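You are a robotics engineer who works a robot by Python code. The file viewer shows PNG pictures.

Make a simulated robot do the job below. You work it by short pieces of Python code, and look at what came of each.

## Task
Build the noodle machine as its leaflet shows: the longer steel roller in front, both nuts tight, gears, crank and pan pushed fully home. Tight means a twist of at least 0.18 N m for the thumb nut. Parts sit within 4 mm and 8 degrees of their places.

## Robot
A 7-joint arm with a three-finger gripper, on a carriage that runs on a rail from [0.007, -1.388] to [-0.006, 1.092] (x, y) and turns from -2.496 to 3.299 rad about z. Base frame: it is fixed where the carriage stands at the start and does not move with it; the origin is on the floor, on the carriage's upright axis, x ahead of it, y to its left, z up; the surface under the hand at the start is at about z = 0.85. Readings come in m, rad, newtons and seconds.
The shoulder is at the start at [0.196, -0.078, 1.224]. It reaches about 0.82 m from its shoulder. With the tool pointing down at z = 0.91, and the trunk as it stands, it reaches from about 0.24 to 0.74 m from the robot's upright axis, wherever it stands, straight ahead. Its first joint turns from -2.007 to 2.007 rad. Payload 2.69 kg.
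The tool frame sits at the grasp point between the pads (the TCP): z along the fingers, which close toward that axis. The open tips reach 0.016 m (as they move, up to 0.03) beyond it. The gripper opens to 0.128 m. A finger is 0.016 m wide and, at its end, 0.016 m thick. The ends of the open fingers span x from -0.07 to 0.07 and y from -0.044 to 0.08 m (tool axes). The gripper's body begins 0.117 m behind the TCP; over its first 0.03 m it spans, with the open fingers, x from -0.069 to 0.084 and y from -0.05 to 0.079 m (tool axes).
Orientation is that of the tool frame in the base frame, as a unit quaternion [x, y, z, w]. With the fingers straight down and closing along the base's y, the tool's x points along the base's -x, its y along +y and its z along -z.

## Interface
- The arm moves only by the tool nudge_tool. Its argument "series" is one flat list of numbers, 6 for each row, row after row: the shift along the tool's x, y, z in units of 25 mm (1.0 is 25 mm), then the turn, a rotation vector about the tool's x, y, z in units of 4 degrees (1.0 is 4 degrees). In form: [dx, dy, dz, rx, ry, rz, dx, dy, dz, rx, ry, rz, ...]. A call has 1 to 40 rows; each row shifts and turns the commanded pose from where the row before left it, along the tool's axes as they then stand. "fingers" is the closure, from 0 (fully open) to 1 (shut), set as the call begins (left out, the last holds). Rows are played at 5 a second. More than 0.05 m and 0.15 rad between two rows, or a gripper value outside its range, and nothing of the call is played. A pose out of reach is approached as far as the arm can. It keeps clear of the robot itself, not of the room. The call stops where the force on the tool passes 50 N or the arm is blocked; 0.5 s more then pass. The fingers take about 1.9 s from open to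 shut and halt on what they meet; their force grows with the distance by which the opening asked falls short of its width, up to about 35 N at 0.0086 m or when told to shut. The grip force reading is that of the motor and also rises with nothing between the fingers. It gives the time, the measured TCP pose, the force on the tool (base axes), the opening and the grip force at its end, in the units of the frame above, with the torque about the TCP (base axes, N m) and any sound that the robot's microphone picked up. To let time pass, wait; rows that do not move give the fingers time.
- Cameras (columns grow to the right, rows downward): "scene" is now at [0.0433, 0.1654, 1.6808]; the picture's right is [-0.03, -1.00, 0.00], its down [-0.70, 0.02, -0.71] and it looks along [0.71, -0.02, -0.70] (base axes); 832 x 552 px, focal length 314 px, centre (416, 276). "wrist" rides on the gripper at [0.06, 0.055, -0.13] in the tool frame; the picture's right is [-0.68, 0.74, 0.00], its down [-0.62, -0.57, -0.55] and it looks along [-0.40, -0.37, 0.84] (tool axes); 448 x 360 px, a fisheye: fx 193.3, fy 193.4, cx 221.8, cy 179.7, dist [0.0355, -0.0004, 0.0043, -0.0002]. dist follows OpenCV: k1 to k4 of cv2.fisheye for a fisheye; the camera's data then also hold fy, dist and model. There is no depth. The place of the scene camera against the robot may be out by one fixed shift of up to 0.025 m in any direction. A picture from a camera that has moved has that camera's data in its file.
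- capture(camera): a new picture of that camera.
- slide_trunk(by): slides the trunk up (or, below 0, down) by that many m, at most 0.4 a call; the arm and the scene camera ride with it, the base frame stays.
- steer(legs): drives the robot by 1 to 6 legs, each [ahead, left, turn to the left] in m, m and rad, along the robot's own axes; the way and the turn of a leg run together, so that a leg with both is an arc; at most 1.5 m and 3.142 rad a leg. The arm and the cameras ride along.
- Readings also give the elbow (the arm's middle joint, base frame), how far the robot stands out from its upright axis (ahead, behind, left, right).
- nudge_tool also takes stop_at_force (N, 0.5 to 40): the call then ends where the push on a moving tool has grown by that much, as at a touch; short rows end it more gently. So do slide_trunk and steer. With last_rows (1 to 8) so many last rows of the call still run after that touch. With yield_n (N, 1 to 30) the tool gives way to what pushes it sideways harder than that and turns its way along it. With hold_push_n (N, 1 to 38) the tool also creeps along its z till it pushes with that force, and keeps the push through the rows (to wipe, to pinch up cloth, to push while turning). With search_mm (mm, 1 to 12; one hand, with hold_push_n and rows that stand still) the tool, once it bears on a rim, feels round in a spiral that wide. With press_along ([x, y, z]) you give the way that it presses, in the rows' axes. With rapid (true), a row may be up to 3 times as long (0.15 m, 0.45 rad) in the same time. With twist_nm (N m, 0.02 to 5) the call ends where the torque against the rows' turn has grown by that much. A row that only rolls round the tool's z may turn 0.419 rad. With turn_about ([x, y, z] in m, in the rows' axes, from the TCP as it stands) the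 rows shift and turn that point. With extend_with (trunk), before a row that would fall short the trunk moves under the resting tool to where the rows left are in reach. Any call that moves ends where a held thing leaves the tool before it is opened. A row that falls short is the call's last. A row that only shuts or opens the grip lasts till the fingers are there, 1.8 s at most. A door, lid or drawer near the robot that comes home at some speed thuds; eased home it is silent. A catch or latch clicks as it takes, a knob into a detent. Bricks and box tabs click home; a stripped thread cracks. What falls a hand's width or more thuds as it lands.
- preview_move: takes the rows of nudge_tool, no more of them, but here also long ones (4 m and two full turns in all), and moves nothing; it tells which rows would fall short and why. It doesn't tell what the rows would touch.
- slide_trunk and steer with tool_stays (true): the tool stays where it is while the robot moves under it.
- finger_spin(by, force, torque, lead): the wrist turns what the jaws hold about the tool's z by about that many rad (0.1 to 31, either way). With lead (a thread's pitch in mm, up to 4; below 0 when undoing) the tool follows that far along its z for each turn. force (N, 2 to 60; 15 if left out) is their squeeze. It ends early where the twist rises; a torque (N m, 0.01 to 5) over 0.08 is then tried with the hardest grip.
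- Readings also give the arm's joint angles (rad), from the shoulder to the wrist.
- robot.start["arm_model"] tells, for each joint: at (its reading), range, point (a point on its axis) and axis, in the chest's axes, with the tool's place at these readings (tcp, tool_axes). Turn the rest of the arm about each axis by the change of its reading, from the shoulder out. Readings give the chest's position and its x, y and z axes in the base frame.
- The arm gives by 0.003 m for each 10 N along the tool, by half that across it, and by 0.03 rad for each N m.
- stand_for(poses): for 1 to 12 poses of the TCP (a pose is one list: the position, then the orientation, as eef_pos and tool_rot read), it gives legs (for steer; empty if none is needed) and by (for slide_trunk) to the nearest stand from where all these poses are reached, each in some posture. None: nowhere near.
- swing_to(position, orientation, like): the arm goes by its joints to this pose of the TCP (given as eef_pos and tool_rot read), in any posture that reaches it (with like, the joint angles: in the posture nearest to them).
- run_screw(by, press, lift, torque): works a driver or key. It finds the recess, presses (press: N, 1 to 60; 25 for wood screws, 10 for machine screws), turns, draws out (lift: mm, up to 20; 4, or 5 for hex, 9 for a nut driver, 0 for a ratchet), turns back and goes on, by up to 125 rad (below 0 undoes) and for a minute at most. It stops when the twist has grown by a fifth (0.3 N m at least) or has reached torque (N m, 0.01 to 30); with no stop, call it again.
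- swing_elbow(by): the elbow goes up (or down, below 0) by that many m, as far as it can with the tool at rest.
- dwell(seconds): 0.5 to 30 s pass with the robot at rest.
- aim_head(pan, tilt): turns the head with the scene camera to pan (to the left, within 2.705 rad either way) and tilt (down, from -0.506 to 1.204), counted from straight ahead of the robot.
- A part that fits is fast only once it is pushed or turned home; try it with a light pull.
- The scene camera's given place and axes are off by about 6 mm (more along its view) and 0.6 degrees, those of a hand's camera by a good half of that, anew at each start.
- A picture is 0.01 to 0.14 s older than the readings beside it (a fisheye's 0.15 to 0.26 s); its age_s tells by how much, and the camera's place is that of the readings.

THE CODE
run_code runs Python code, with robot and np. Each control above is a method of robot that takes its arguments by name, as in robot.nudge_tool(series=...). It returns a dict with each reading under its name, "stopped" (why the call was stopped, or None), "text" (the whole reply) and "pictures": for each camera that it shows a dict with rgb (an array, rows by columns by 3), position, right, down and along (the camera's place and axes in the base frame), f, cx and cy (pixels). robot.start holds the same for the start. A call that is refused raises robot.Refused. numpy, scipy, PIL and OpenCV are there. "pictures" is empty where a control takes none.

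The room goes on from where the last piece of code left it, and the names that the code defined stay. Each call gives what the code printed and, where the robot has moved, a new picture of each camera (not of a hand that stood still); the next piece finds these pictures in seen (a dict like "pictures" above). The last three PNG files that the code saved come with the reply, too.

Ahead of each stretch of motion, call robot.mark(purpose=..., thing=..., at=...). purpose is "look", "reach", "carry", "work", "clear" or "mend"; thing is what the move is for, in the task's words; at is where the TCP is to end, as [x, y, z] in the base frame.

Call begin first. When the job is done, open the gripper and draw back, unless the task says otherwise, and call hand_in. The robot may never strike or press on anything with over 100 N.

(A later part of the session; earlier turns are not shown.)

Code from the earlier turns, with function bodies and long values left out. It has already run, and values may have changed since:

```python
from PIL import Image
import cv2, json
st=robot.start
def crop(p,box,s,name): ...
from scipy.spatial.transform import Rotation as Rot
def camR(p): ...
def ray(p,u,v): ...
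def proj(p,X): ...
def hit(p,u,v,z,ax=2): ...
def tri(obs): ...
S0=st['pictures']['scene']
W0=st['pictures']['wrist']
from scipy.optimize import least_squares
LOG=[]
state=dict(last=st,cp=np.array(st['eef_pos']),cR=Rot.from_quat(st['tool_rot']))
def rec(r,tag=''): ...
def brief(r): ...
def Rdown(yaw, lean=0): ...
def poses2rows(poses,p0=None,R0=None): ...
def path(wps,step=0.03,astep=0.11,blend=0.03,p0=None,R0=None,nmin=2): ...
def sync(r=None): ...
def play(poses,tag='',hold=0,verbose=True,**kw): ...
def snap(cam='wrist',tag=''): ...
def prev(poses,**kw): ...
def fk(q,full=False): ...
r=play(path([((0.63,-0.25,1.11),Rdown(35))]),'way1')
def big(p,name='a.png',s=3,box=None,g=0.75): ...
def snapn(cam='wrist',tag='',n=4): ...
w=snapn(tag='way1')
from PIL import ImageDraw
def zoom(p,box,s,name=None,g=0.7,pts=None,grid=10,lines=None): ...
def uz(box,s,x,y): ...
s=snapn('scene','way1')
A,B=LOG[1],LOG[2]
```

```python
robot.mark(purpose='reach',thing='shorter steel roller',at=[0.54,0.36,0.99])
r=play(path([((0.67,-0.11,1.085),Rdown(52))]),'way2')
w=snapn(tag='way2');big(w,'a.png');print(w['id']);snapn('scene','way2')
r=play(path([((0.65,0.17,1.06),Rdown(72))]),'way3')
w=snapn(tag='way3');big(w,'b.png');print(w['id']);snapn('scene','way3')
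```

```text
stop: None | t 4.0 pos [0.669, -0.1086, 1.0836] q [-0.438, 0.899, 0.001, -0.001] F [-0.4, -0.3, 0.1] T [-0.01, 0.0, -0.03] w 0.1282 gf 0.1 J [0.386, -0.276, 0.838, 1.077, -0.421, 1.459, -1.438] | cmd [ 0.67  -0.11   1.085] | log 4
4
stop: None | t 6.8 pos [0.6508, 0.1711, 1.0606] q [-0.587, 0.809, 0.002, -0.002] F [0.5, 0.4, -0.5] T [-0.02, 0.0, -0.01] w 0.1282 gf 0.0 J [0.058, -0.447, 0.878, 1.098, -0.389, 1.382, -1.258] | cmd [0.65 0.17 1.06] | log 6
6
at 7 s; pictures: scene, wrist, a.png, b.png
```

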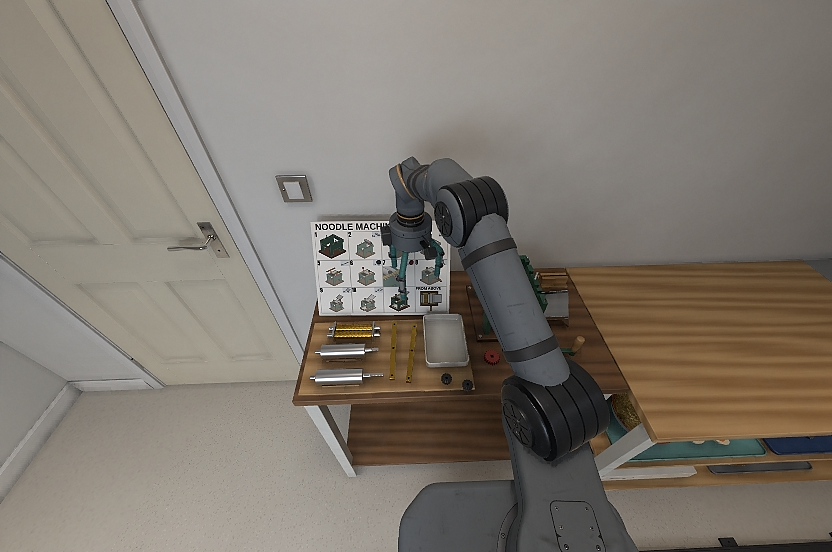

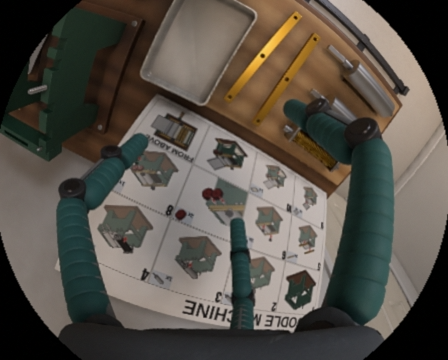

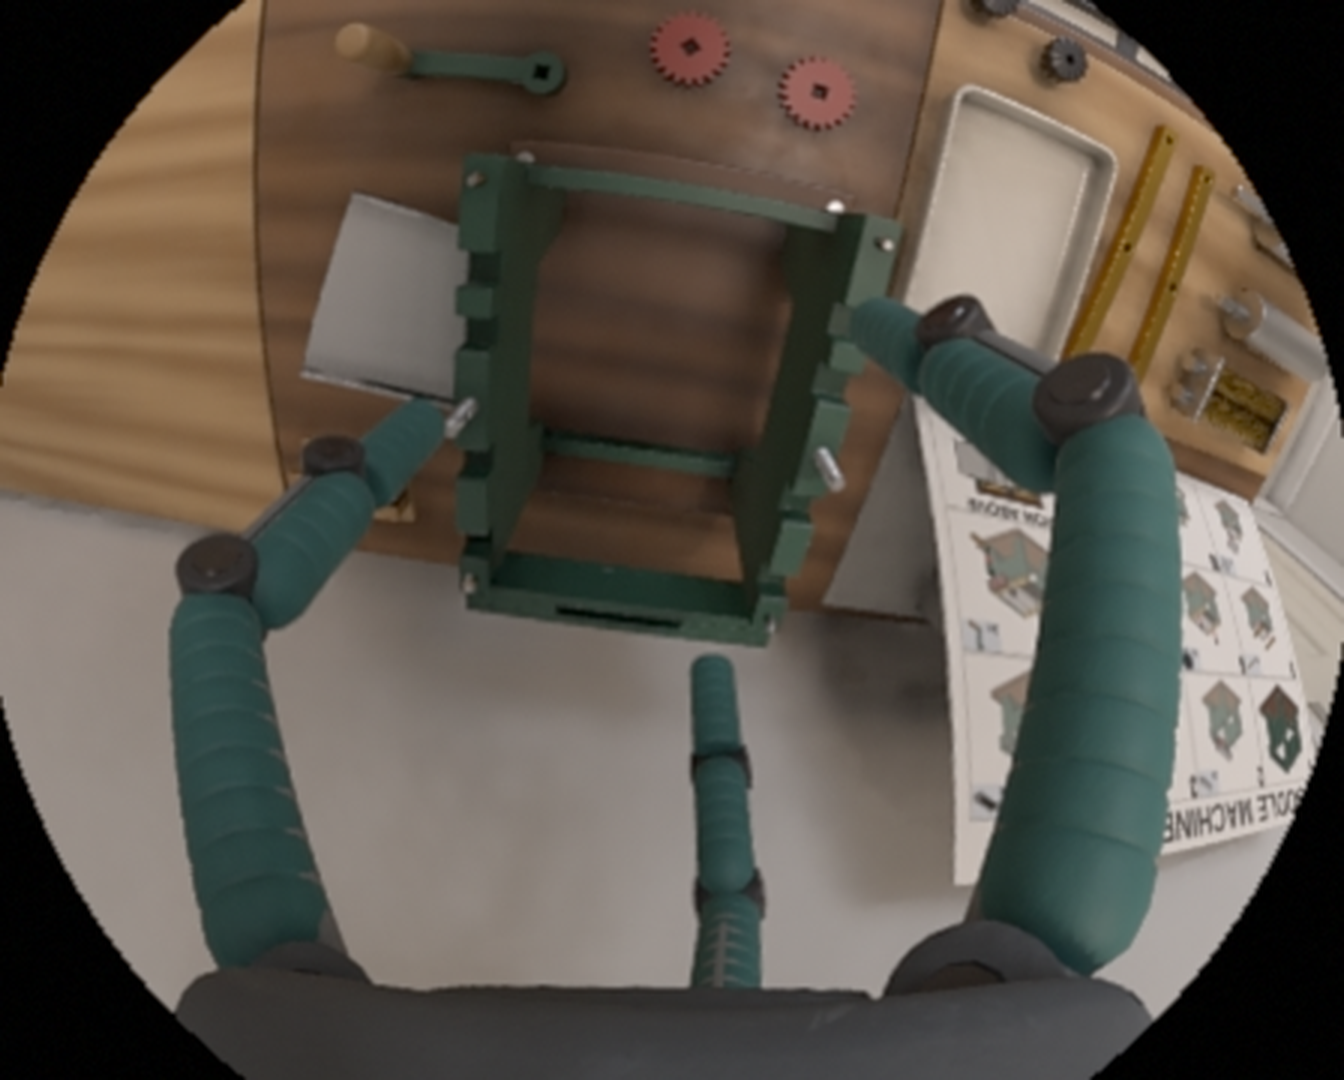

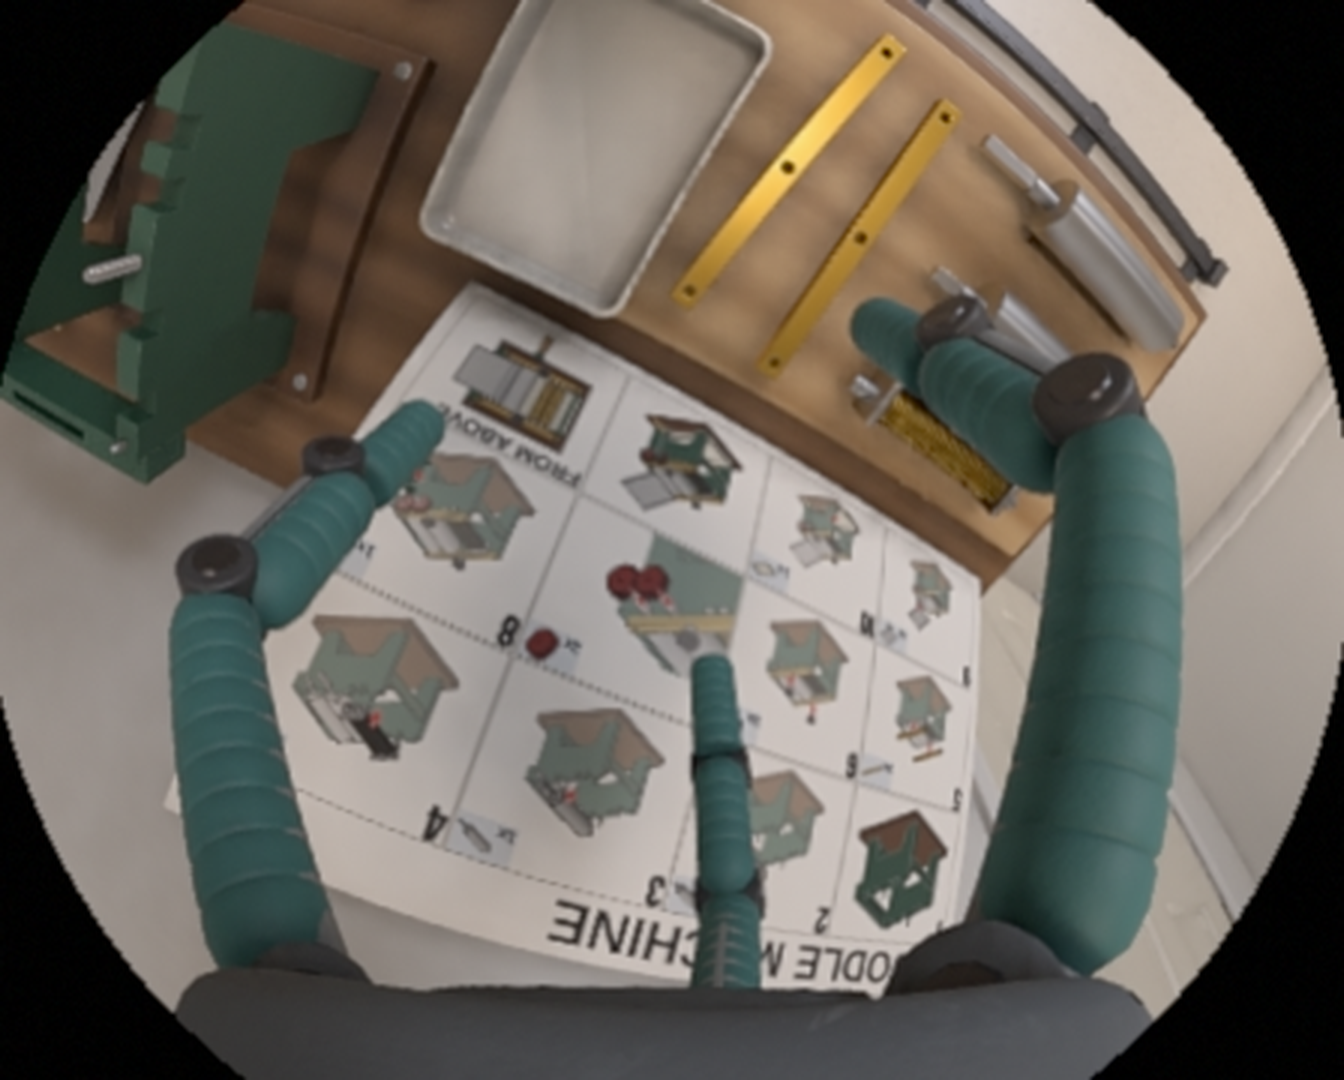

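```python
def ortho(p,o,ex,ey,W,H,res,g=0.75):
    uu,vv=np.meshgrid(np.arange(W),np.arange(H));X=np.asarray(o)+uu[...,None]*res*np.asarray(ex)+vv[...,None]*res*np.asarray(ey)
    m=proj(p,X).astype(np.float32);a=cv2.remap(np.asarray(p['rgb']).astype(np.float32),m[...,0],m[...,1],cv2.INTER_CUBIC)
    a=a/max(np.percentile(a,99.8),1)
    return (255*np.clip(a,0,1)**g).astype(np.uint8)
C,D=LOG[4],LOG[6]
BR=tri([(B,1113/3,353/3),(D,472/3,283/3),(A,1003/3,262/3)][1:]);TR=tri([(B,1223/3,753/3),(C,956/3,884/3),(D,165/3,803/3),(A,1243/3,521/3)]);print(BR,TR)
ey=BR[0]-TR[0];ey[1]=0;ey/=np.linalg.norm(ey)
Image.fromarray(ortho(D,TR[0]+[0,0.44,0],[0,-1,0],ey,1500,1100,0.0003)).save('a.png')
def blob(p,u,v,sign,r=3.0):
    g=np.asarray(p['rgb']).astype(np.float32);g=g.mean(2) if sign>0 else g.max(2)
    for _ in range(12):
        yy,xx=np.mgrid[-r*1.6:r*1.6+.01:.25,-r*1.6:r*1.6+.01:.25];rr=np.hypot(xx,yy)
        a=sign*cv2.remap(g,(xx+u).astype(np.float32),(yy+v).astype(np.float32),cv2.INTER_CUBIC)
        bg=np.median(a[(rr>r*1.1)&(rr<r*1.6)]);mx=a[rr<r].max();w=np.clip((a-bg)/(mx-bg+1e-6)-0.3,0,0.4)*(rr<r*1.2)
        u+=(w*xx).sum()/w.sum();v+=(w*yy).sum()/w.sum()
    return u,v
def patches(items,name,h=10,s=9,cols=7):
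    n=len(items);W=2*h*s;sheet=Image.new('RGB',(cols*W,-(-n//cols)*W))
    for i,(lab,p,u,v) in enumerate(items):
        q=dict(rgb=np.pad(np.asarray(p['rgb']),((40,40),(40,40),(0,0))));U=int(round(u))+40;V=int(round(v))+40
        im=zoom(q,(U-h,V-h,U+h,V+h),s,pts=[(u+40,v+40)],grid=0);ImageDraw.Draw(im).text((2,2),f'{lab} {u:.1f},{v:.1f}',fill='yellow');sheet.paste(im,((i%cols)*W,(i//cols)*W))
    sheet.save(name)
G={ 'scrFR':(1,3,{1:(713,357),2:(722,235)}),
 'scrFL':(1,3,{1:(876,228),2:(988,223),4:(835,207),6:(403,70)}),
 'scrBL':(1,3,{6:(300,382)}),'scrBR':(1,3,{2:(749,513)}),
 'pinFR':(1,2,{1:(767,418),2:(809,290),4:(473,181)}),
 'pinFL':(1,2,{4:(888,245)}),
 'gear1':(-1,3,{1:(805,181),2:(952,123),4:(819,91)}),
 'gear2':(-1,3,{1:(727,228),2:(840,105),4:(690,46)}),
 'crank':(-1,3,{1:(677,313),2:(717,152),4:(542,72)}),
 'sAm':(-1,2,{1:(1025,59),4:(1127,246),6:(788,167)}),
 'sAf':(-1,2,{4:(1168,140),6:(886,52)}),
 'sAb':(-1,2,{1:(1065,149),6:(689,290)}),
 'sBm':(-1,2,{1:(1072,41),4:(1173,287),6:(860,238)}),
 'sBf':(-1,2,{4:(1207,179),6:(945,117)}),
 'sBb':(-1,2,{6:(773,362)}),
 'nut1':(-1,2,{1:(885,12),4:(1068,59)}),
}
OBS={};it=[]
for n,(sg,rr,o) in G.items():
    for i,(x,y) in o.items():
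        u,v=blob(LOG[i],x/3-.5,y/3-.5,sg,rr);OBS.setdefault(n,{})[i]=(u,v);it.append((f'{n}@{i}',LOG[i],u,v))
patches(it,'b.png')
for q in LOG:
    if q['cam']=='wrist':
        R=Rot.from_quat(q['tq']);print(R.inv().apply(q['position']-q['tp']),(R.inv()*Rot.from_matrix(camR(q))).as_rotvec())
```

```text
(array([0.6706, 0.0572, 0.8684]), [array([-1.2,  1.3]), array([-0.4, -1. ])]) (array([0.8188, 0.0503, 1.1172]), [array([ 0.4, -0.1]), array([-1. ,  0.2]), array([-0.3,  3.4]), array([-1.3, -1.3])])
[ 0.0587  0.0564 -0.1286] [-0.2932 -0.6676  2.236 ]
[ 0.0582  0.0551 -0.1297] [-0.2927 -0.6673  2.2356]
[ 0.059   0.0535 -0.1297] [-0.2919 -0.6672  2.2335]
[ 0.0601  0.0544 -0.1281] [-0.2931 -0.6694  2.2358]
at 7 s; pictures: a.png, b.png
```

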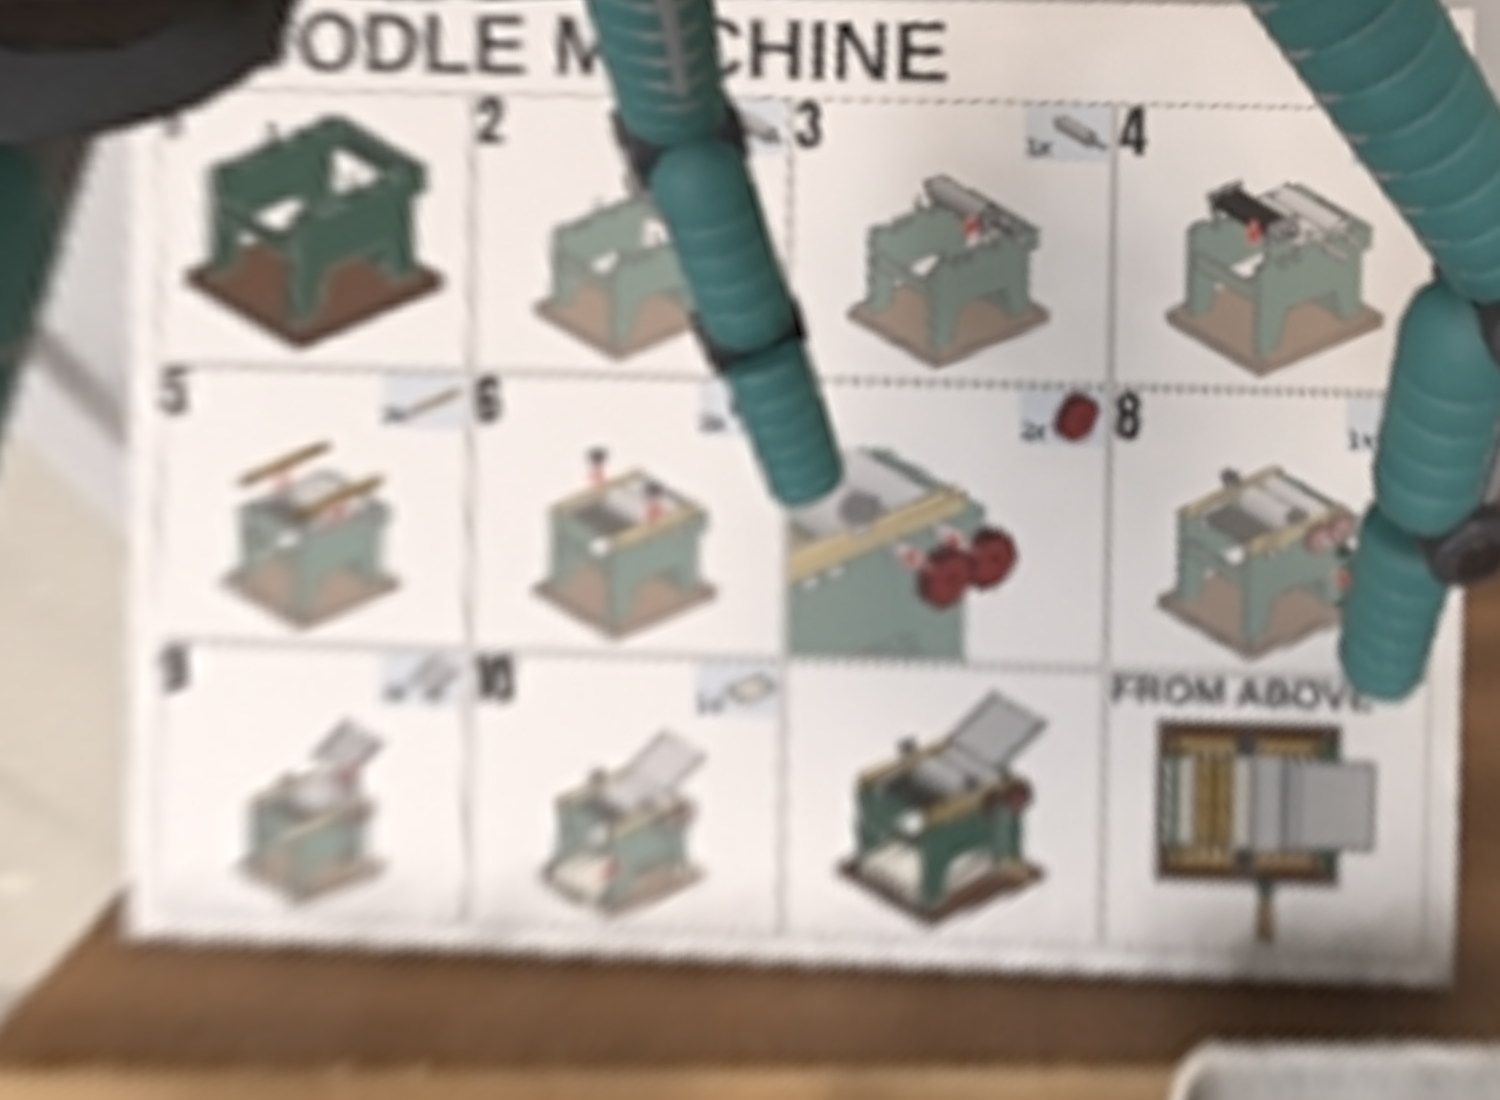

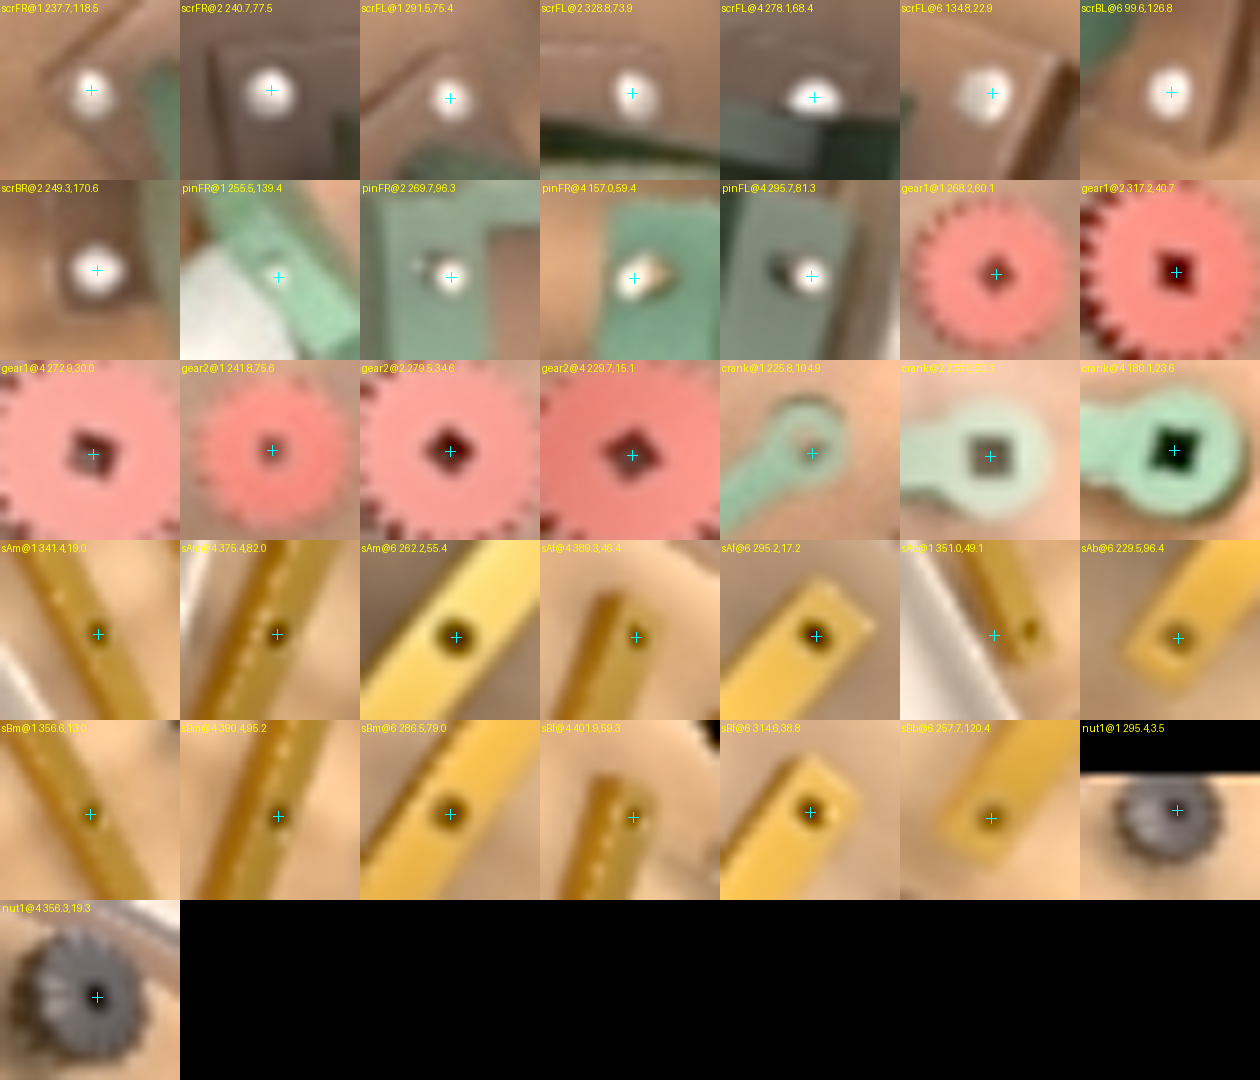

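```python
CMD={1:(np.array(st['eef_pos']),Rdown(0)),2:(np.array([0.63,-0.25,1.11]),Rdown(35)),4:(np.array([0.67,-0.11,1.085]),Rdown(52)),6:(np.array([0.65,0.17,1.06]),Rdown(72))}
def look(tag='',name='a.png',scene=True):
    w=snapn(tag=tag);CMD[w['id']]=(state['cp'].copy(),state['cR']);w['J']=state['last']['joint angles'];w['chest']=state['last']['chest position'];w['caxes']=state['last']['chest axes']
    if name: big(w,name)
    if scene: snapn('scene',tag,n=2)
    print('wrist pic',w['id']);return w
robot.mark(purpose='reach',thing='shorter steel roller',at=[0.52,0.36,0.99])
r=play(path([((0.52,0.36,0.99),Rdown(90))]),'way4',fingers=0.27)
w=look('way4')
for i,(p_,R) in CMD.items():
    q=LOG[i];print(R.inv().apply(q['position']-p_),(R.inv()*Rot.from_matrix(camR(q))).as_rotvec(),q['tp']-p_)
```

```text
stop: None | t 9.5 pos [0.521, 0.3619, 0.991] q [0.707, -0.707, 0.002, -0.002] F [0.4, 0.0, 0.6] T [0.02, 0.0, 0.02] w 0.0925 gf 0.1 J [-0.084, -0.773, 0.953, 1.255, -0.3, 1.089, -1.005] | cmd [0.52 0.36 0.99] | log 8
wrist pic 8
[ 0.0587  0.0564 -0.1286] [-0.2932 -0.6676  2.236 ] [0. 0. 0.]
[ 0.0583  0.0546 -0.1283] [-0.2907 -0.6695  2.2363] [ 0.0002 -0.0008 -0.0013]
[ 0.0584  0.0549 -0.1285] [-0.2919 -0.664   2.2354] [-0.001   0.0014 -0.0014]
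[ 0.0587  0.0534 -0.1291] [-0.2945 -0.6631  2.2392] [0.0008 0.0011 0.0006]
[ 0.0569  0.0537 -0.1291] [-0.2896 -0.673   2.2343] [0.001  0.0019 0.001 ]
at 9 s; pictures: scene, wrist, a.png
```

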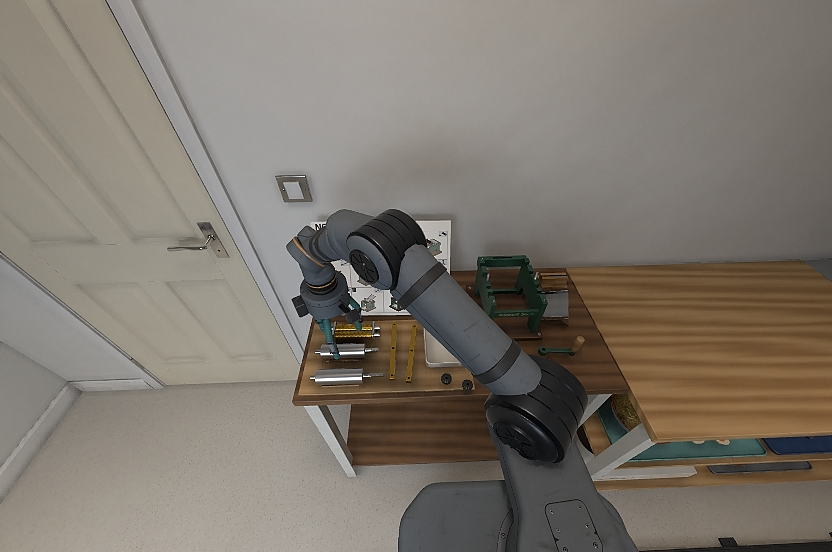

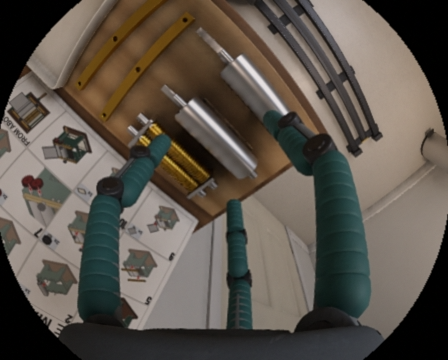

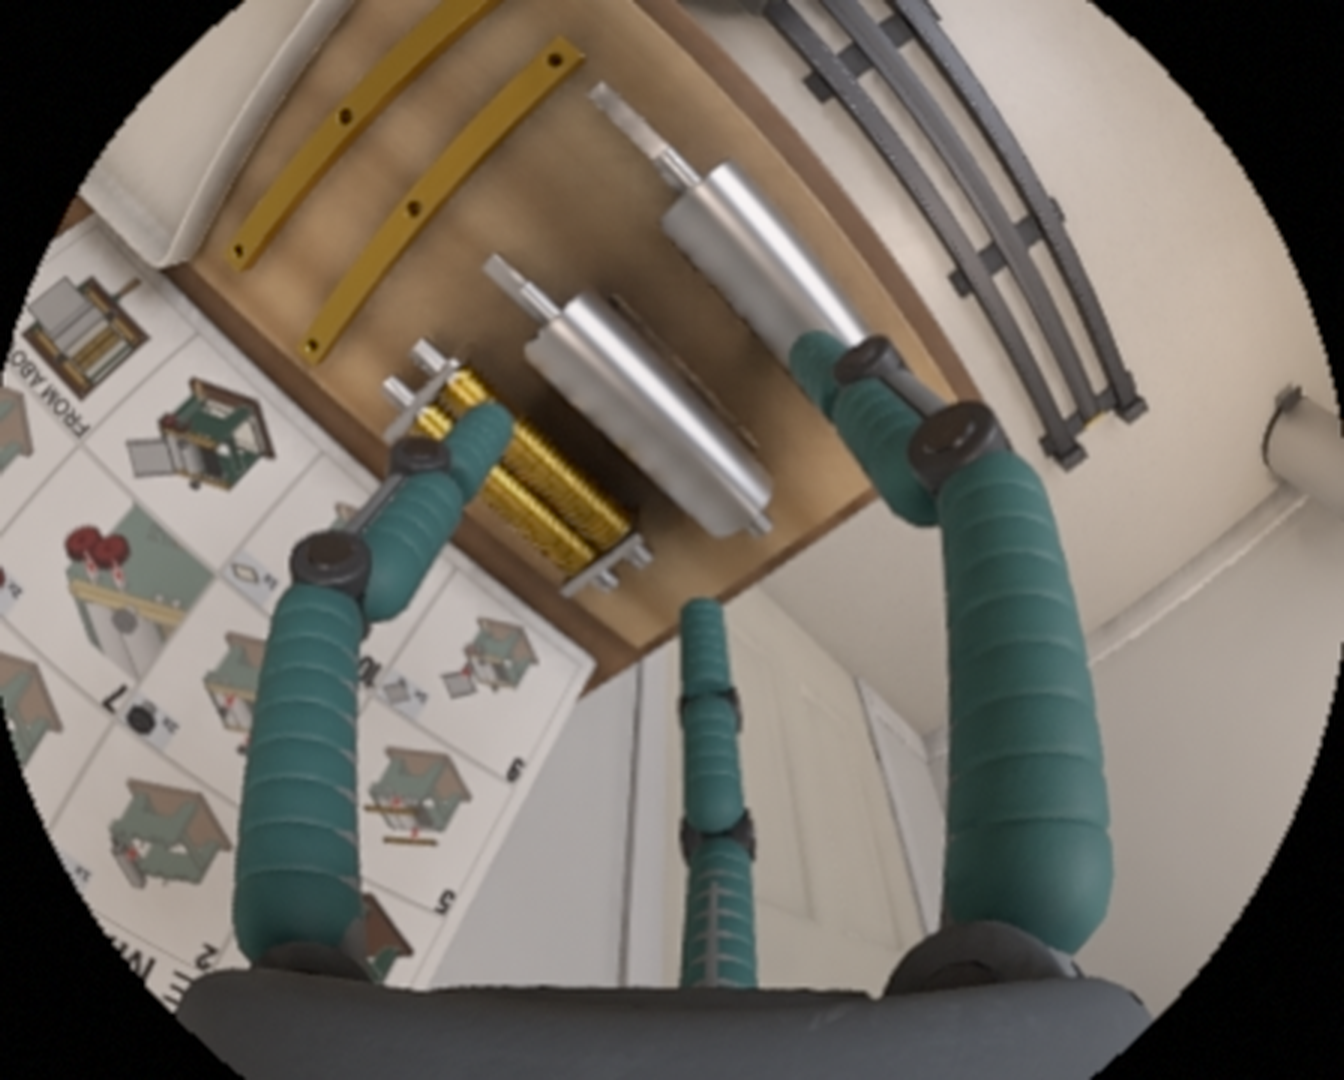

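```python
E=LOG[8]
OBS['sAb'][1]=(355,48.5);OBS['scrFL'][6]=(134.0,22.9);OBS['scrFL'].pop(4);OBS['crank'].pop(1);OBS['scrFR'][1]=(237.7,118.9);OBS['scrFR'][2]=(240.6,77.9);OBS['pinFR'][1]=(255.3,139)
def addobs(i,d,name='b.png',sc=3):
    it=[]
    for n,(x,y,sg,rr) in d.items():
        u,v=(x/sc-.5,y/sc-.5) if sc!=1 else (x,y)
        if sg: u,v=blob(LOG[i],u,v,sg,rr)
        OBS.setdefault(n,{})[i]=(u,v);it.append((f'{n}@{i}',LOG[i],u,v))
    if name: patches(it,name)
addobs(8,dict(sAm=(345,116,-1,2.5),sAb=(238,250,-1,2),sBf=(555,60,-1,2.5),sBm=(414,208,-1,2.5),sBb=(312,345,-1,2)),None)
HE=np.zeros(6)
def cal(p,he=None,d=None):
    he=HE if he is None else he
    if isinstance(p,(int,np.integer)): p=LOG[p]
    R=camR(p);q=dict(p);q['position']=p['position']+R@he[:3];R2=R@Rot.from_rotvec(he[3:]).as_matrix()
    if d is not None: q['position']=q['position']+d[:3];R2=Rot.from_rotvec(d[3:]).as_matrix()@R2
    q['right'],q['down'],q['along']=R2.T;return q
# leaflet features through rectified views
def planematch(i,j,o,ex,ey,W,H,res,mask_i=None,n=150,hw=22,sr=22,th=0.9):
    pi,pj=cal(i),cal(j);a=ortho(pi,o,ex,ey,W,H,res);b=ortho(pj,o,ex,ey,W,H,res)
    ga,gb=[cv2.GaussianBlur(cv2.cvtColor(x,cv2.COLOR_RGB2GRAY),(0,0),1.5) for x in(a,b)];out=[]
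    for x,y in cv2.goodFeaturesToTrack(ga,n,0.03,20,blockSize=9)[:,0].astype(int):
        m=hw+sr
        if x<m or y<m or x>=W-m or y>=H-m: continue
        c=cv2.matchTemplate(gb[y-m:y+m+1,x-m:x+m+1],ga[y-hw:y+hw+1,x-hw:x+hw+1],cv2.TM_CCOEFF_NORMED);k,l=np.unravel_index(c.argmax(),c.shape)
        if c[k,l]<th or min(k,l)==0 or max(k,l)==2*sr: continue
        dx=l-sr+.5*(c[k,l-1]-c[k,l+1])/(c[k,l-1]-2*c[k,l]+c[k,l+1]);dy=k-sr+.5*(c[k-1,l]-c[k+1,l])/(c[k-1,l]-2*c[k,l]+c[k+1,l])
        f=lambda x,y:np.asarray(o)+res*(x*np.asarray(ex)+y*np.asarray(ey))
        out.append({i:tuple(proj(pi,f(x,y))),j:tuple(proj(pj,f(x+dx,y+dy)))})
    return out
LEAF=(TR[0]+[0,0.44,0],np.array([0,-1.,0]),ey,900,660,0.0005)
AUTO=[]
for i,j in [(6,8),(6,4),(6,2),(6,1),(2,4),(1,2)]:
    m=planematch(i,j,*LEAF);print(i,j,len(m));AUTO+=m
def trires(cams,o):
    A_=np.zeros((3,3));b=np.zeros(3);ds={i:ray(cams[i],*uv) for i,uv in o.items()};wt={i:1 for i in o}
    for _ in range(2):
        A_=sum(wt[i]*(np.eye(3)-np.outer(d,d)) for i,d in ds.items());b=sum(wt[i]*(np.eye(3)-np.outer(d,d))@cams[i]['position'] for i,d in ds.items());X=np.linalg.solve(A_,b)
        wt={i:1/np.sum((X-cams[i]['position'])**2) for i in o}
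    return X,np.concatenate([proj(cams[i],X)-uv for i,uv in o.items()])
def BA(tracks,sp=0,sr=0):
    ids=sorted({i for o in tracks for i in o})
    def f(x):
        cams={i:cal(i,x[:6],x[6+6*k:12+6*k] if sp else None) for k,i in enumerate(ids)}
        r=[trires(cams,o)[1]/0.25 for o in tracks]+[x[:3]/0.004,x[3:6]/0.007]
        if sp: r.append((x[6:].reshape(-1,6)/np.r_[[sp]*3,[sr]*3]).ravel())
        return np.concatenate(r)
    s=least_squares(f,np.r_[HE,np.zeros(6*len(ids) if sp else 0)],loss='soft_l1',x_scale=0.001,max_nfev=15)
    print('he',s.x[:6],'sd',np.sqrt(np.diag(np.linalg.inv(s.jac.T@s.jac)))[:6],'cost',s.cost,len(s.fun),'med px',np.median(np.abs(s.fun))*.25)
    if sp: print(dict(zip(ids,s.x[6:].reshape(-1,6))))
    return s.x
T=[o for o in OBS.values() if len(o)>1]
x=BA(T);x=BA(T+AUTO);HE=x[:6]
cams={q['id']:cal(q) for q in LOG if q['cam']=='wrist'}
for n,o in OBS.items():
    if len(o)>1: X,e=trires(cams,o);print(n,X,np.round(e,1))
x2=BA(T+AUTO,0.001,0.002)
```

```text
6 8 46
6 4 42
6 2 40
6 1 54
2 4 9
1 2 76
he [-0.0014  0.001   0.0002 -0.0013 -0.0097  0.0009] sd [0.0013 0.0026 0.0035 0.0037 0.0017 0.0018] cost 32.42056216084492 78 med px 0.13651710937421058
he [-0.004   0.0005  0.0147  0.0086 -0.0087  0.0055] sd [0.0003 0.0039 0.0056 0.0014 0.0008 0.0004] cost 230.1033612655262 1146 med px 0.06074389531402602
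scrFR [ 0.5823 -0.2137  0.8332] [ 0.7  0.1 -0.4 -0.3]
scrFL [ 0.5805 -0.0348  0.8496] [-0.1  0.8  0.3 -0.7  0.1  0.3]
pinFR [ 0.5974 -0.1939  0.9924] [ 1.8  0.1 -0.7 -1.  -0.3  0.2]
gear1 [ 0.5139 -0.0519  0.8373] [ 0.5 -0.4  0.4 -0.7 -1.   0.4]
gear2 [ 0.5021 -0.1289  0.8345] [ 0.6 -0.2 -0.1 -0.8 -0.6  0.4]
crank [ 0.5282 -0.2102  0.8384] [ 0.1 -0.5 -0.2  0.5]
sAm [0.5402 0.1746 0.8576] [ 0.6  0.2 -0.3 -0.   0.1 -0.1  0.1 -0.2]
sAf [0.4564 0.1855 0.8591] [ 0. -0.  0. -0.]
sAb [0.6242 0.1635 0.8569] [ 0.4  0.2 -0.1 -0.2  0.2 -0. ]
sBm [0.5505 0.2281 0.8582] [ 0.8  0.4 -0.4  0.   0.1 -0.1  0.1 -0.2]
sBf [0.466  0.2309 0.8584] [-0.2  0.3  0.1  0.2  0.1 -0.3]
sBb [0.6357 0.2253 0.8569] [-0.  -0.2  0.   0.2]
nut1 [0.4444 0.0877 0.8659] [ 0.7 -0.2 -0.5 -0.3]
he [ 0.0022  0.0009  0.0005 -0.0024 -0.0047 -0.0062] sd [0.0021 0.003  0.0036 0.0032 0.0033 0.0042] cost 106.61877962670431 1176 med px 0.01907103086602291
{1: array([ 0.0003, -0.0001, -0.0005, -0.0008,  0.0015,  0.0017]), 2: array([-0.0005,  0.0012,  0.0012,  0.0031, -0.0005, -0.004 ]), 4: array([ 0.0004, -0.0014, -0.0003, -0.0004, -0.0005, -0.005 ]), 6: array([ 0.0002, -0.0004, -0.0003,  0.0006, -0.0011,  0.0013]), 8: array([-0.0004,  0.0007,  0.0004, -0.0015,  0.0006,  0.002 ])}
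at 9 s; pictures: none, as the robot has not moved
```

```python
def undist(uv,K):
    x=(uv[:,0]-K[2])/K[0];y=(uv[:,1]-K[3])/K[1];td=np.hypot(x,y);k=K[4:];t=td.copy()
    for _ in range(15): t=td/(1+k[0]*t**2+k[1]*t**4+k[2]*t**6+k[3]*t**8)
    s=np.sin(t)/np.maximum(td,1e-9);return np.stack([x*s,y*s,np.cos(t)],1)
K0=np.r_[193.3,193.4,221.8,179.7,W0['dist']]
tC=np.array([0.0588,0.0548,-0.129]);RC=Rot.from_rotvec([-0.2927,-0.6678,2.2352])
def BA2(tracks,base,sp=0,sr=0,intr=0,verbose=True):
    ids=sorted({i for o in tracks for i in o});ti=np.array([k for k,o in enumerate(tracks) for i in o]);ci=np.array([ids.index(i) for o in tracks for i in o]);uv=np.array([v for o in tracks for v in o.values()])
    P0=np.array([base(i)[0] for i in ids]);R0=np.array([base(i)[1] for i in ids])
    def f(x,ret=False):
        K=K0.copy();K[:2]*=1+x[6];K[2:4]+=x[7:9]*200;K[4]+=x[9]
        P=P0+R0@x[:3];R=R0@Rot.from_rotvec(x[3:6]).as_matrix()
        dd=x[10:].reshape(-1,6);P=P+dd[:,:3];R=Rot.from_rotvec(dd[:,3:]).as_matrix()@R
        d=np.einsum('nij,nj->ni',R[ci],undist(uv,K));M=np.eye(3)-d[:,:,None]*d[:,None,:];w=np.ones(len(d))
        for _ in range(2):
            A_=np.zeros((len(tracks),3,3));b=np.zeros((len(tracks),3));np.add.at(A_,ti,M*w[:,None,None]);np.add.at(b,ti,np.einsum('nij,nj->ni',M,P[ci])*w[:,None])
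            X=np.linalg.solve(A_,b[...,None])[...,0];v=X[ti]-P[ci];w=1/(v**2).sum(1)
        e=(v*np.sqrt(w)[:,None]-d)*193
        if ret: return X,e
        e=e/0.2;n=np.linalg.norm(e,axis=1,keepdims=True)+1e-9;e=e/n*np.sqrt(2*np.log1p(n**2/2))
        return np.r_[e.ravel(),x[:3]/0.003,x[3:6]/0.005,x[6:10]/(intr or 1e-7),(dd/np.r_[[sp or 1e-7]*3,[sr or 1e-7]*3]).ravel()]
    s=least_squares(f,np.zeros(10+6*len(ids)),x_scale='jac',max_nfev=60)
    X,e=f(s.x,True)
    print('he',s.x[:6],'intr',s.x[6:10],'cost %.1f med %.3f'%(s.cost,np.median(np.linalg.norm(e,axis=1))))
    if (sp or sr) and verbose: print(s.x[10:].reshape(-1,6))
    return s.x,X,ids
given=lambda i:(LOG[i]['position'],camR(LOG[i]))
cmdb=lambda i:(CMD[i][0]+CMD[i][1].apply(tC),(CMD[i][1]*RC).as_matrix())
eefb=lambda i:(LOG[i]['tp']+camR(LOG[i])@RC.inv().apply(tC),camR(LOG[i]))
for nm,b in [('given',given),('cmd',cmdb),('eef',eefb)]:
    print(nm);BA2(T+AUTO,b);BA2(T+AUTO,b,intr=0.01);BA2(T+AUTO,b,sp=0.001,verbose=False);BA2(T+AUTO,b,sp=0.001,sr=0.003,intr=0.01)
```

```text
given
he [-0.004   0.0073  0.0069  0.0096 -0.008   0.0053] intr [ 0.  0. -0.  0.] cost 209.8 med 0.105
he [-0.0014 -0.0032 -0.0008  0.0067 -0.0027  0.0014] intr [ 0.0036  0.0128 -0.0168 -0.0014] cost 177.6 med 0.092
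he [-0.0014  0.0022  0.0013 -0.001  -0.006   0.0001] intr [ 0.  0. -0.  0.] cost 118.4 med 0.070
he [ 0.0015  0.0001  0.      0.0009 -0.0041 -0.0042] intr [ 0.0033  0.0011 -0.0039 -0.0012] cost 83.0 med 0.048
[[ 0.0004  0.     -0.0007 -0.0015  0.0016  0.0031]
 [-0.0003  0.0007  0.0007  0.0043  0.0002 -0.0015]
 [ 0.0001 -0.0012 -0.0002 -0.0018 -0.0009 -0.0039]
 [ 0.0001 -0.0002 -0.0002 -0.0008 -0.0014  0.0014]
 [-0.0003  0.0006  0.0004 -0.0012  0.      0.0013]]
cmd
he [-0.0027  0.0205  0.0134  0.0337 -0.0014  0.0009] intr [ 0.  0. -0.  0.] cost 449.9 med 0.193
he [-0.0017 -0.0013 -0.0009  0.0261  0.0024 -0.0031] intr [ 0.0053  0.0142 -0.0322 -0.0013] cost 374.5 med 0.141
he [-0.0011  0.0005  0.0003 -0.0041 -0.005  -0.0031] intr [ 0.  0. -0.  0.] cost 99.6 med 0.050
he [ 0.0011 -0.0005 -0.0003  0.0006 -0.0053 -0.0064] intr [ 0.0039 -0.0014 -0.0029 -0.0013] cost 73.1 med 0.028
[[ 0.0004  0.0003 -0.0008 -0.0016  0.0004  0.0036]
 [ 0.0001  0.0004  0.0005  0.0025 -0.001  -0.0026]
 [-0.0003 -0.001  -0.0003 -0.0024  0.0008 -0.0023]
 [-0.     -0.0009 -0.0002 -0.0001  0.0015  0.0001]
 [-0.0002  0.0012  0.0008 -0.0011 -0.0023  0.002 ]]
eef
he [-0.0068  0.0138  0.0122  0.0241 -0.0041  0.0089] intr [ 0.  0. -0.  0.] cost 307.3 med 0.131
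he [-0.0032 -0.0022  0.0008  0.0189 -0.0012  0.0033] intr [ 0.      0.015  -0.0264 -0.0009] cost 251.1 med 0.107
he [-0.0022  0.0009  0.0005 -0.0004 -0.0056  0.001 ] intr [ 0.  0. -0.  0.] cost 123.7 med 0.070
he [ 0.0009 -0.0009 -0.0006  0.0013 -0.0039 -0.0035] intr [ 0.0023 -0.0004 -0.0025 -0.0003] cost 86.7 med 0.047
[[ 0.0003  0.0003 -0.0011 -0.0016  0.0026  0.0031]
 [-0.0002  0.001   0.0009  0.0053  0.0001 -0.0016]
 [ 0.0005 -0.0016  0.0004 -0.0017 -0.0012 -0.0039]
 [-0.0003 -0.0009 -0.0006 -0.001  -0.0013  0.0012]
 [-0.0003  0.0012  0.0005 -0.0009 -0.0002  0.0015]]
at 9 s; pictures: none, as the robot has not moved
```

```python
JJ={1:st['joint angles'],2:[0.532,-0.161,0.815,1.012,-0.463,1.564,-1.44],4:[0.386,-0.276,0.838,1.077,-0.421,1.459,-1.438],6:[0.058,-0.447,0.878,1.098,-0.389,1.382,-1.258],8:LOG[8]['J']}
for i,J in JJ.items():
    LOG[i]['J']=J;LOG[i].setdefault('chest',st['chest position'])
    p_,R=fk(J);p_=p_+[0,0,1.2435];R=Rot.from_matrix(R);cp,cR=CMD[i];Rg=Rot.from_matrix(camR(LOG[i]))*RC.inv()
    print(i,'fk-cmd',(p_-cp)*1e3,(R*cR.inv()).as_rotvec()*1e3,'| cam-cmd',np.round((LOG[i]['position']-Rg.apply(tC)-cp)*1e3,1),np.round((Rg*cR.inv()).as_rotvec()*1e3,1),'| eef-cmd',(LOG[i]['tp']-cp)*1e3)
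print(state['last']['text'])
print([ (q['position'],q['along']) for q in LOG if q['cam']=='scene'])
def fkb(i):
    p_,R=fk(LOG[i]['J']);return p_+[0,0,1.2435]+R@tC,R@RC.as_matrix()
BA2(T+AUTO,fkb);BA2(T+AUTO,fkb,intr=0.01);_=BA2(T+AUTO,fkb,sp=0.001,sr=0.001)
```

```text
1 fk-cmd [1.1852 1.1531 0.0236] [ 0.139  -0.978   1.5009] | cam-cmd [ 0.1  1.6 -0.4] [ 0.5 -0.4 -0.6] | eef-cmd [0. 0. 0.]
2 fk-cmd [ 1.2875  0.2957 -0.0925] [-2.3675 -1.1002 -2.4415] | cam-cmd [ 0.5 -0.2 -0.7] [-1.6 -0.2 -1.8] | eef-cmd [ 0.2 -0.8 -1.3]
4 fk-cmd [-0.2485 -0.4386 -1.0047] [-0.0013  3.9118  0.1118] | cam-cmd [-0.2  0.5 -0.7] [-0.   3.   0.8] | eef-cmd [-1.   1.4 -1.4]
6 fk-cmd [1.6979 0.1692 0.3702] [ 1.3943  4.5117 -3.116 ] | cam-cmd [ 0.9 -0.3 -0.2] [ 1.5  4.6 -2.2] | eef-cmd [0.8 1.1 0.6]
8 fk-cmd [0.9374 2.7968 0.8389] [-0.5978 -5.7033  0.6236] | cam-cmd [1.8 1.8 0.3] [-0.4 -4.7 -1. ] | eef-cmd [1.  1.9 1. ]
time: 9.5
eef_pos: [0.521, 0.3619, 0.991]
tool_rot: [0.707, -0.707, 0.002, -0.002]
ft_force: [0.4, 0.0, 0.6]
torque: [0.02, 0.0, 0.02]
gripper_width: 0.0925
finger_force: 0.1
joint angles: [-0.084, -0.773, 0.953, 1.255, -0.3, 1.089, -1.005]
elbow: [0.3837, 0.2039, 1.3773]
joints allow a turn about the tool's z of: [4.014, -1.92]
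trunk travel left (down, up): [-0.861, 0.129]
robot x, y, heading: [-0.0009, -0.0002, 0.002]
stands out: [0.577, 0.219, 1.303, 1.599]
chest position: [0.0007, 0.0008, 1.2441]
chest axes: [[1.0, 0.0, -0.0001], [0.0, 1.0, 0.0001], [0.0001, -0.0001, 1.0]]
head pan, tilt: [-0.031, 0.782]
[(array([0.0433, 0.1654, 1.6808]), array([ 0.709 , -0.0228, -0.7049])), (array([0.0432, 0.1653, 1.6808]), array([ 0.709 , -0.0228, -0.7048])), (array([0.0436, 0.1657, 1.6808]), array([ 0.7089, -0.0229, -0.705 ])), (array([0.0434, 0.1656, 1.6808]), array([ 0.7089, -0.0229, -0.7049])), (array([0.0434, 0.1652, 1.6809]), array([ 0.7089, -0.0227, -0.7049]))]
he [-0.0041  0.0088  0.0069  0.0119 -0.0059  0.0051] intr [ 0.  0. -0.  0.] cost 192.2 med 0.085
he [-0.0025 -0.0013 -0.001   0.0092 -0.0028  0.0019] intr [ 0.0047  0.0093 -0.0165 -0.0019] cost 162.5 med 0.071
he [-0.0001  0.0013  0.0008 -0.0005 -0.0048 -0.0024] intr [ 0.  0. -0.  0.] cost 84.8 med 0.036
[[ 0.0001 -0.0001 -0.0011 -0.001   0.0009  0.0011]
 [-0.0006  0.0007  0.0013  0.0017 -0.     -0.0011]
 [ 0.0011 -0.0009 -0.0004  0.0002 -0.0006 -0.0022]
 [-0.0004 -0.0002 -0.0002 -0.0004 -0.0004  0.0017]
 [-0.0002  0.0005  0.0003 -0.0006  0.0002  0.0005]]
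at 9 s; pictures: none, as the robot has not moved
```

```python
x,X,ids=BA2(T+AUTO,given,sp=0.0008,sr=0.002);HE=x[:6];DD=dict(zip(ids,x[10:].reshape(-1,6)))
def cam(i): return cal(i,None,DD.get(i))
names=[n for n,o in OBS.items() if len(o)>1];LM=dict(zip(names,X))
for n in names: print(n,LM[n])
zoom(LOG[4],(140,40,315,225),7,'a.png');zoom(LOG[6],(0,0,150,170),7,'b.png');zoom(LOG[2],(225,60,380,220),7,'c.png')
```

```text
he [ 0.0016  0.0007  0.0004 -0.0009 -0.0052 -0.0042] intr [ 0.  0. -0.  0.] cost 90.1 med 0.050
[[ 0.0003  0.     -0.0007 -0.0022  0.0013  0.0023]
 [-0.0004  0.0007  0.0007  0.0044 -0.0002 -0.0023]
 [ 0.0003 -0.001  -0.0004 -0.001  -0.0008 -0.0038]
 [ 0.0001 -0.0002 -0.0002 -0.0005 -0.001   0.0016]
 [-0.0003  0.0005  0.0005 -0.0015  0.0003  0.0023]]
scrFR [ 0.5778 -0.2068  0.8637]
scrFL [ 0.5762 -0.0302  0.8679]
pinFR [ 0.5915 -0.1875  1.0144]
gear1 [ 0.5112 -0.0513  0.8617]
gear2 [ 0.5006 -0.1259  0.86  ]
crank [ 0.5261 -0.2045  0.8635]
sAm [0.5341 0.1754 0.8709]
sAf [0.4506 0.1852 0.8712]
sAb [0.6177 0.1655 0.8714]
sBm [0.5438 0.2287 0.8712]
sBf [0.4594 0.2304 0.8705]
sBb [0.6284 0.2271 0.8713]
nut1 [0.4414 0.0865 0.882 ]
at 9 s; pictures: a.png, b.png, c.png
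```

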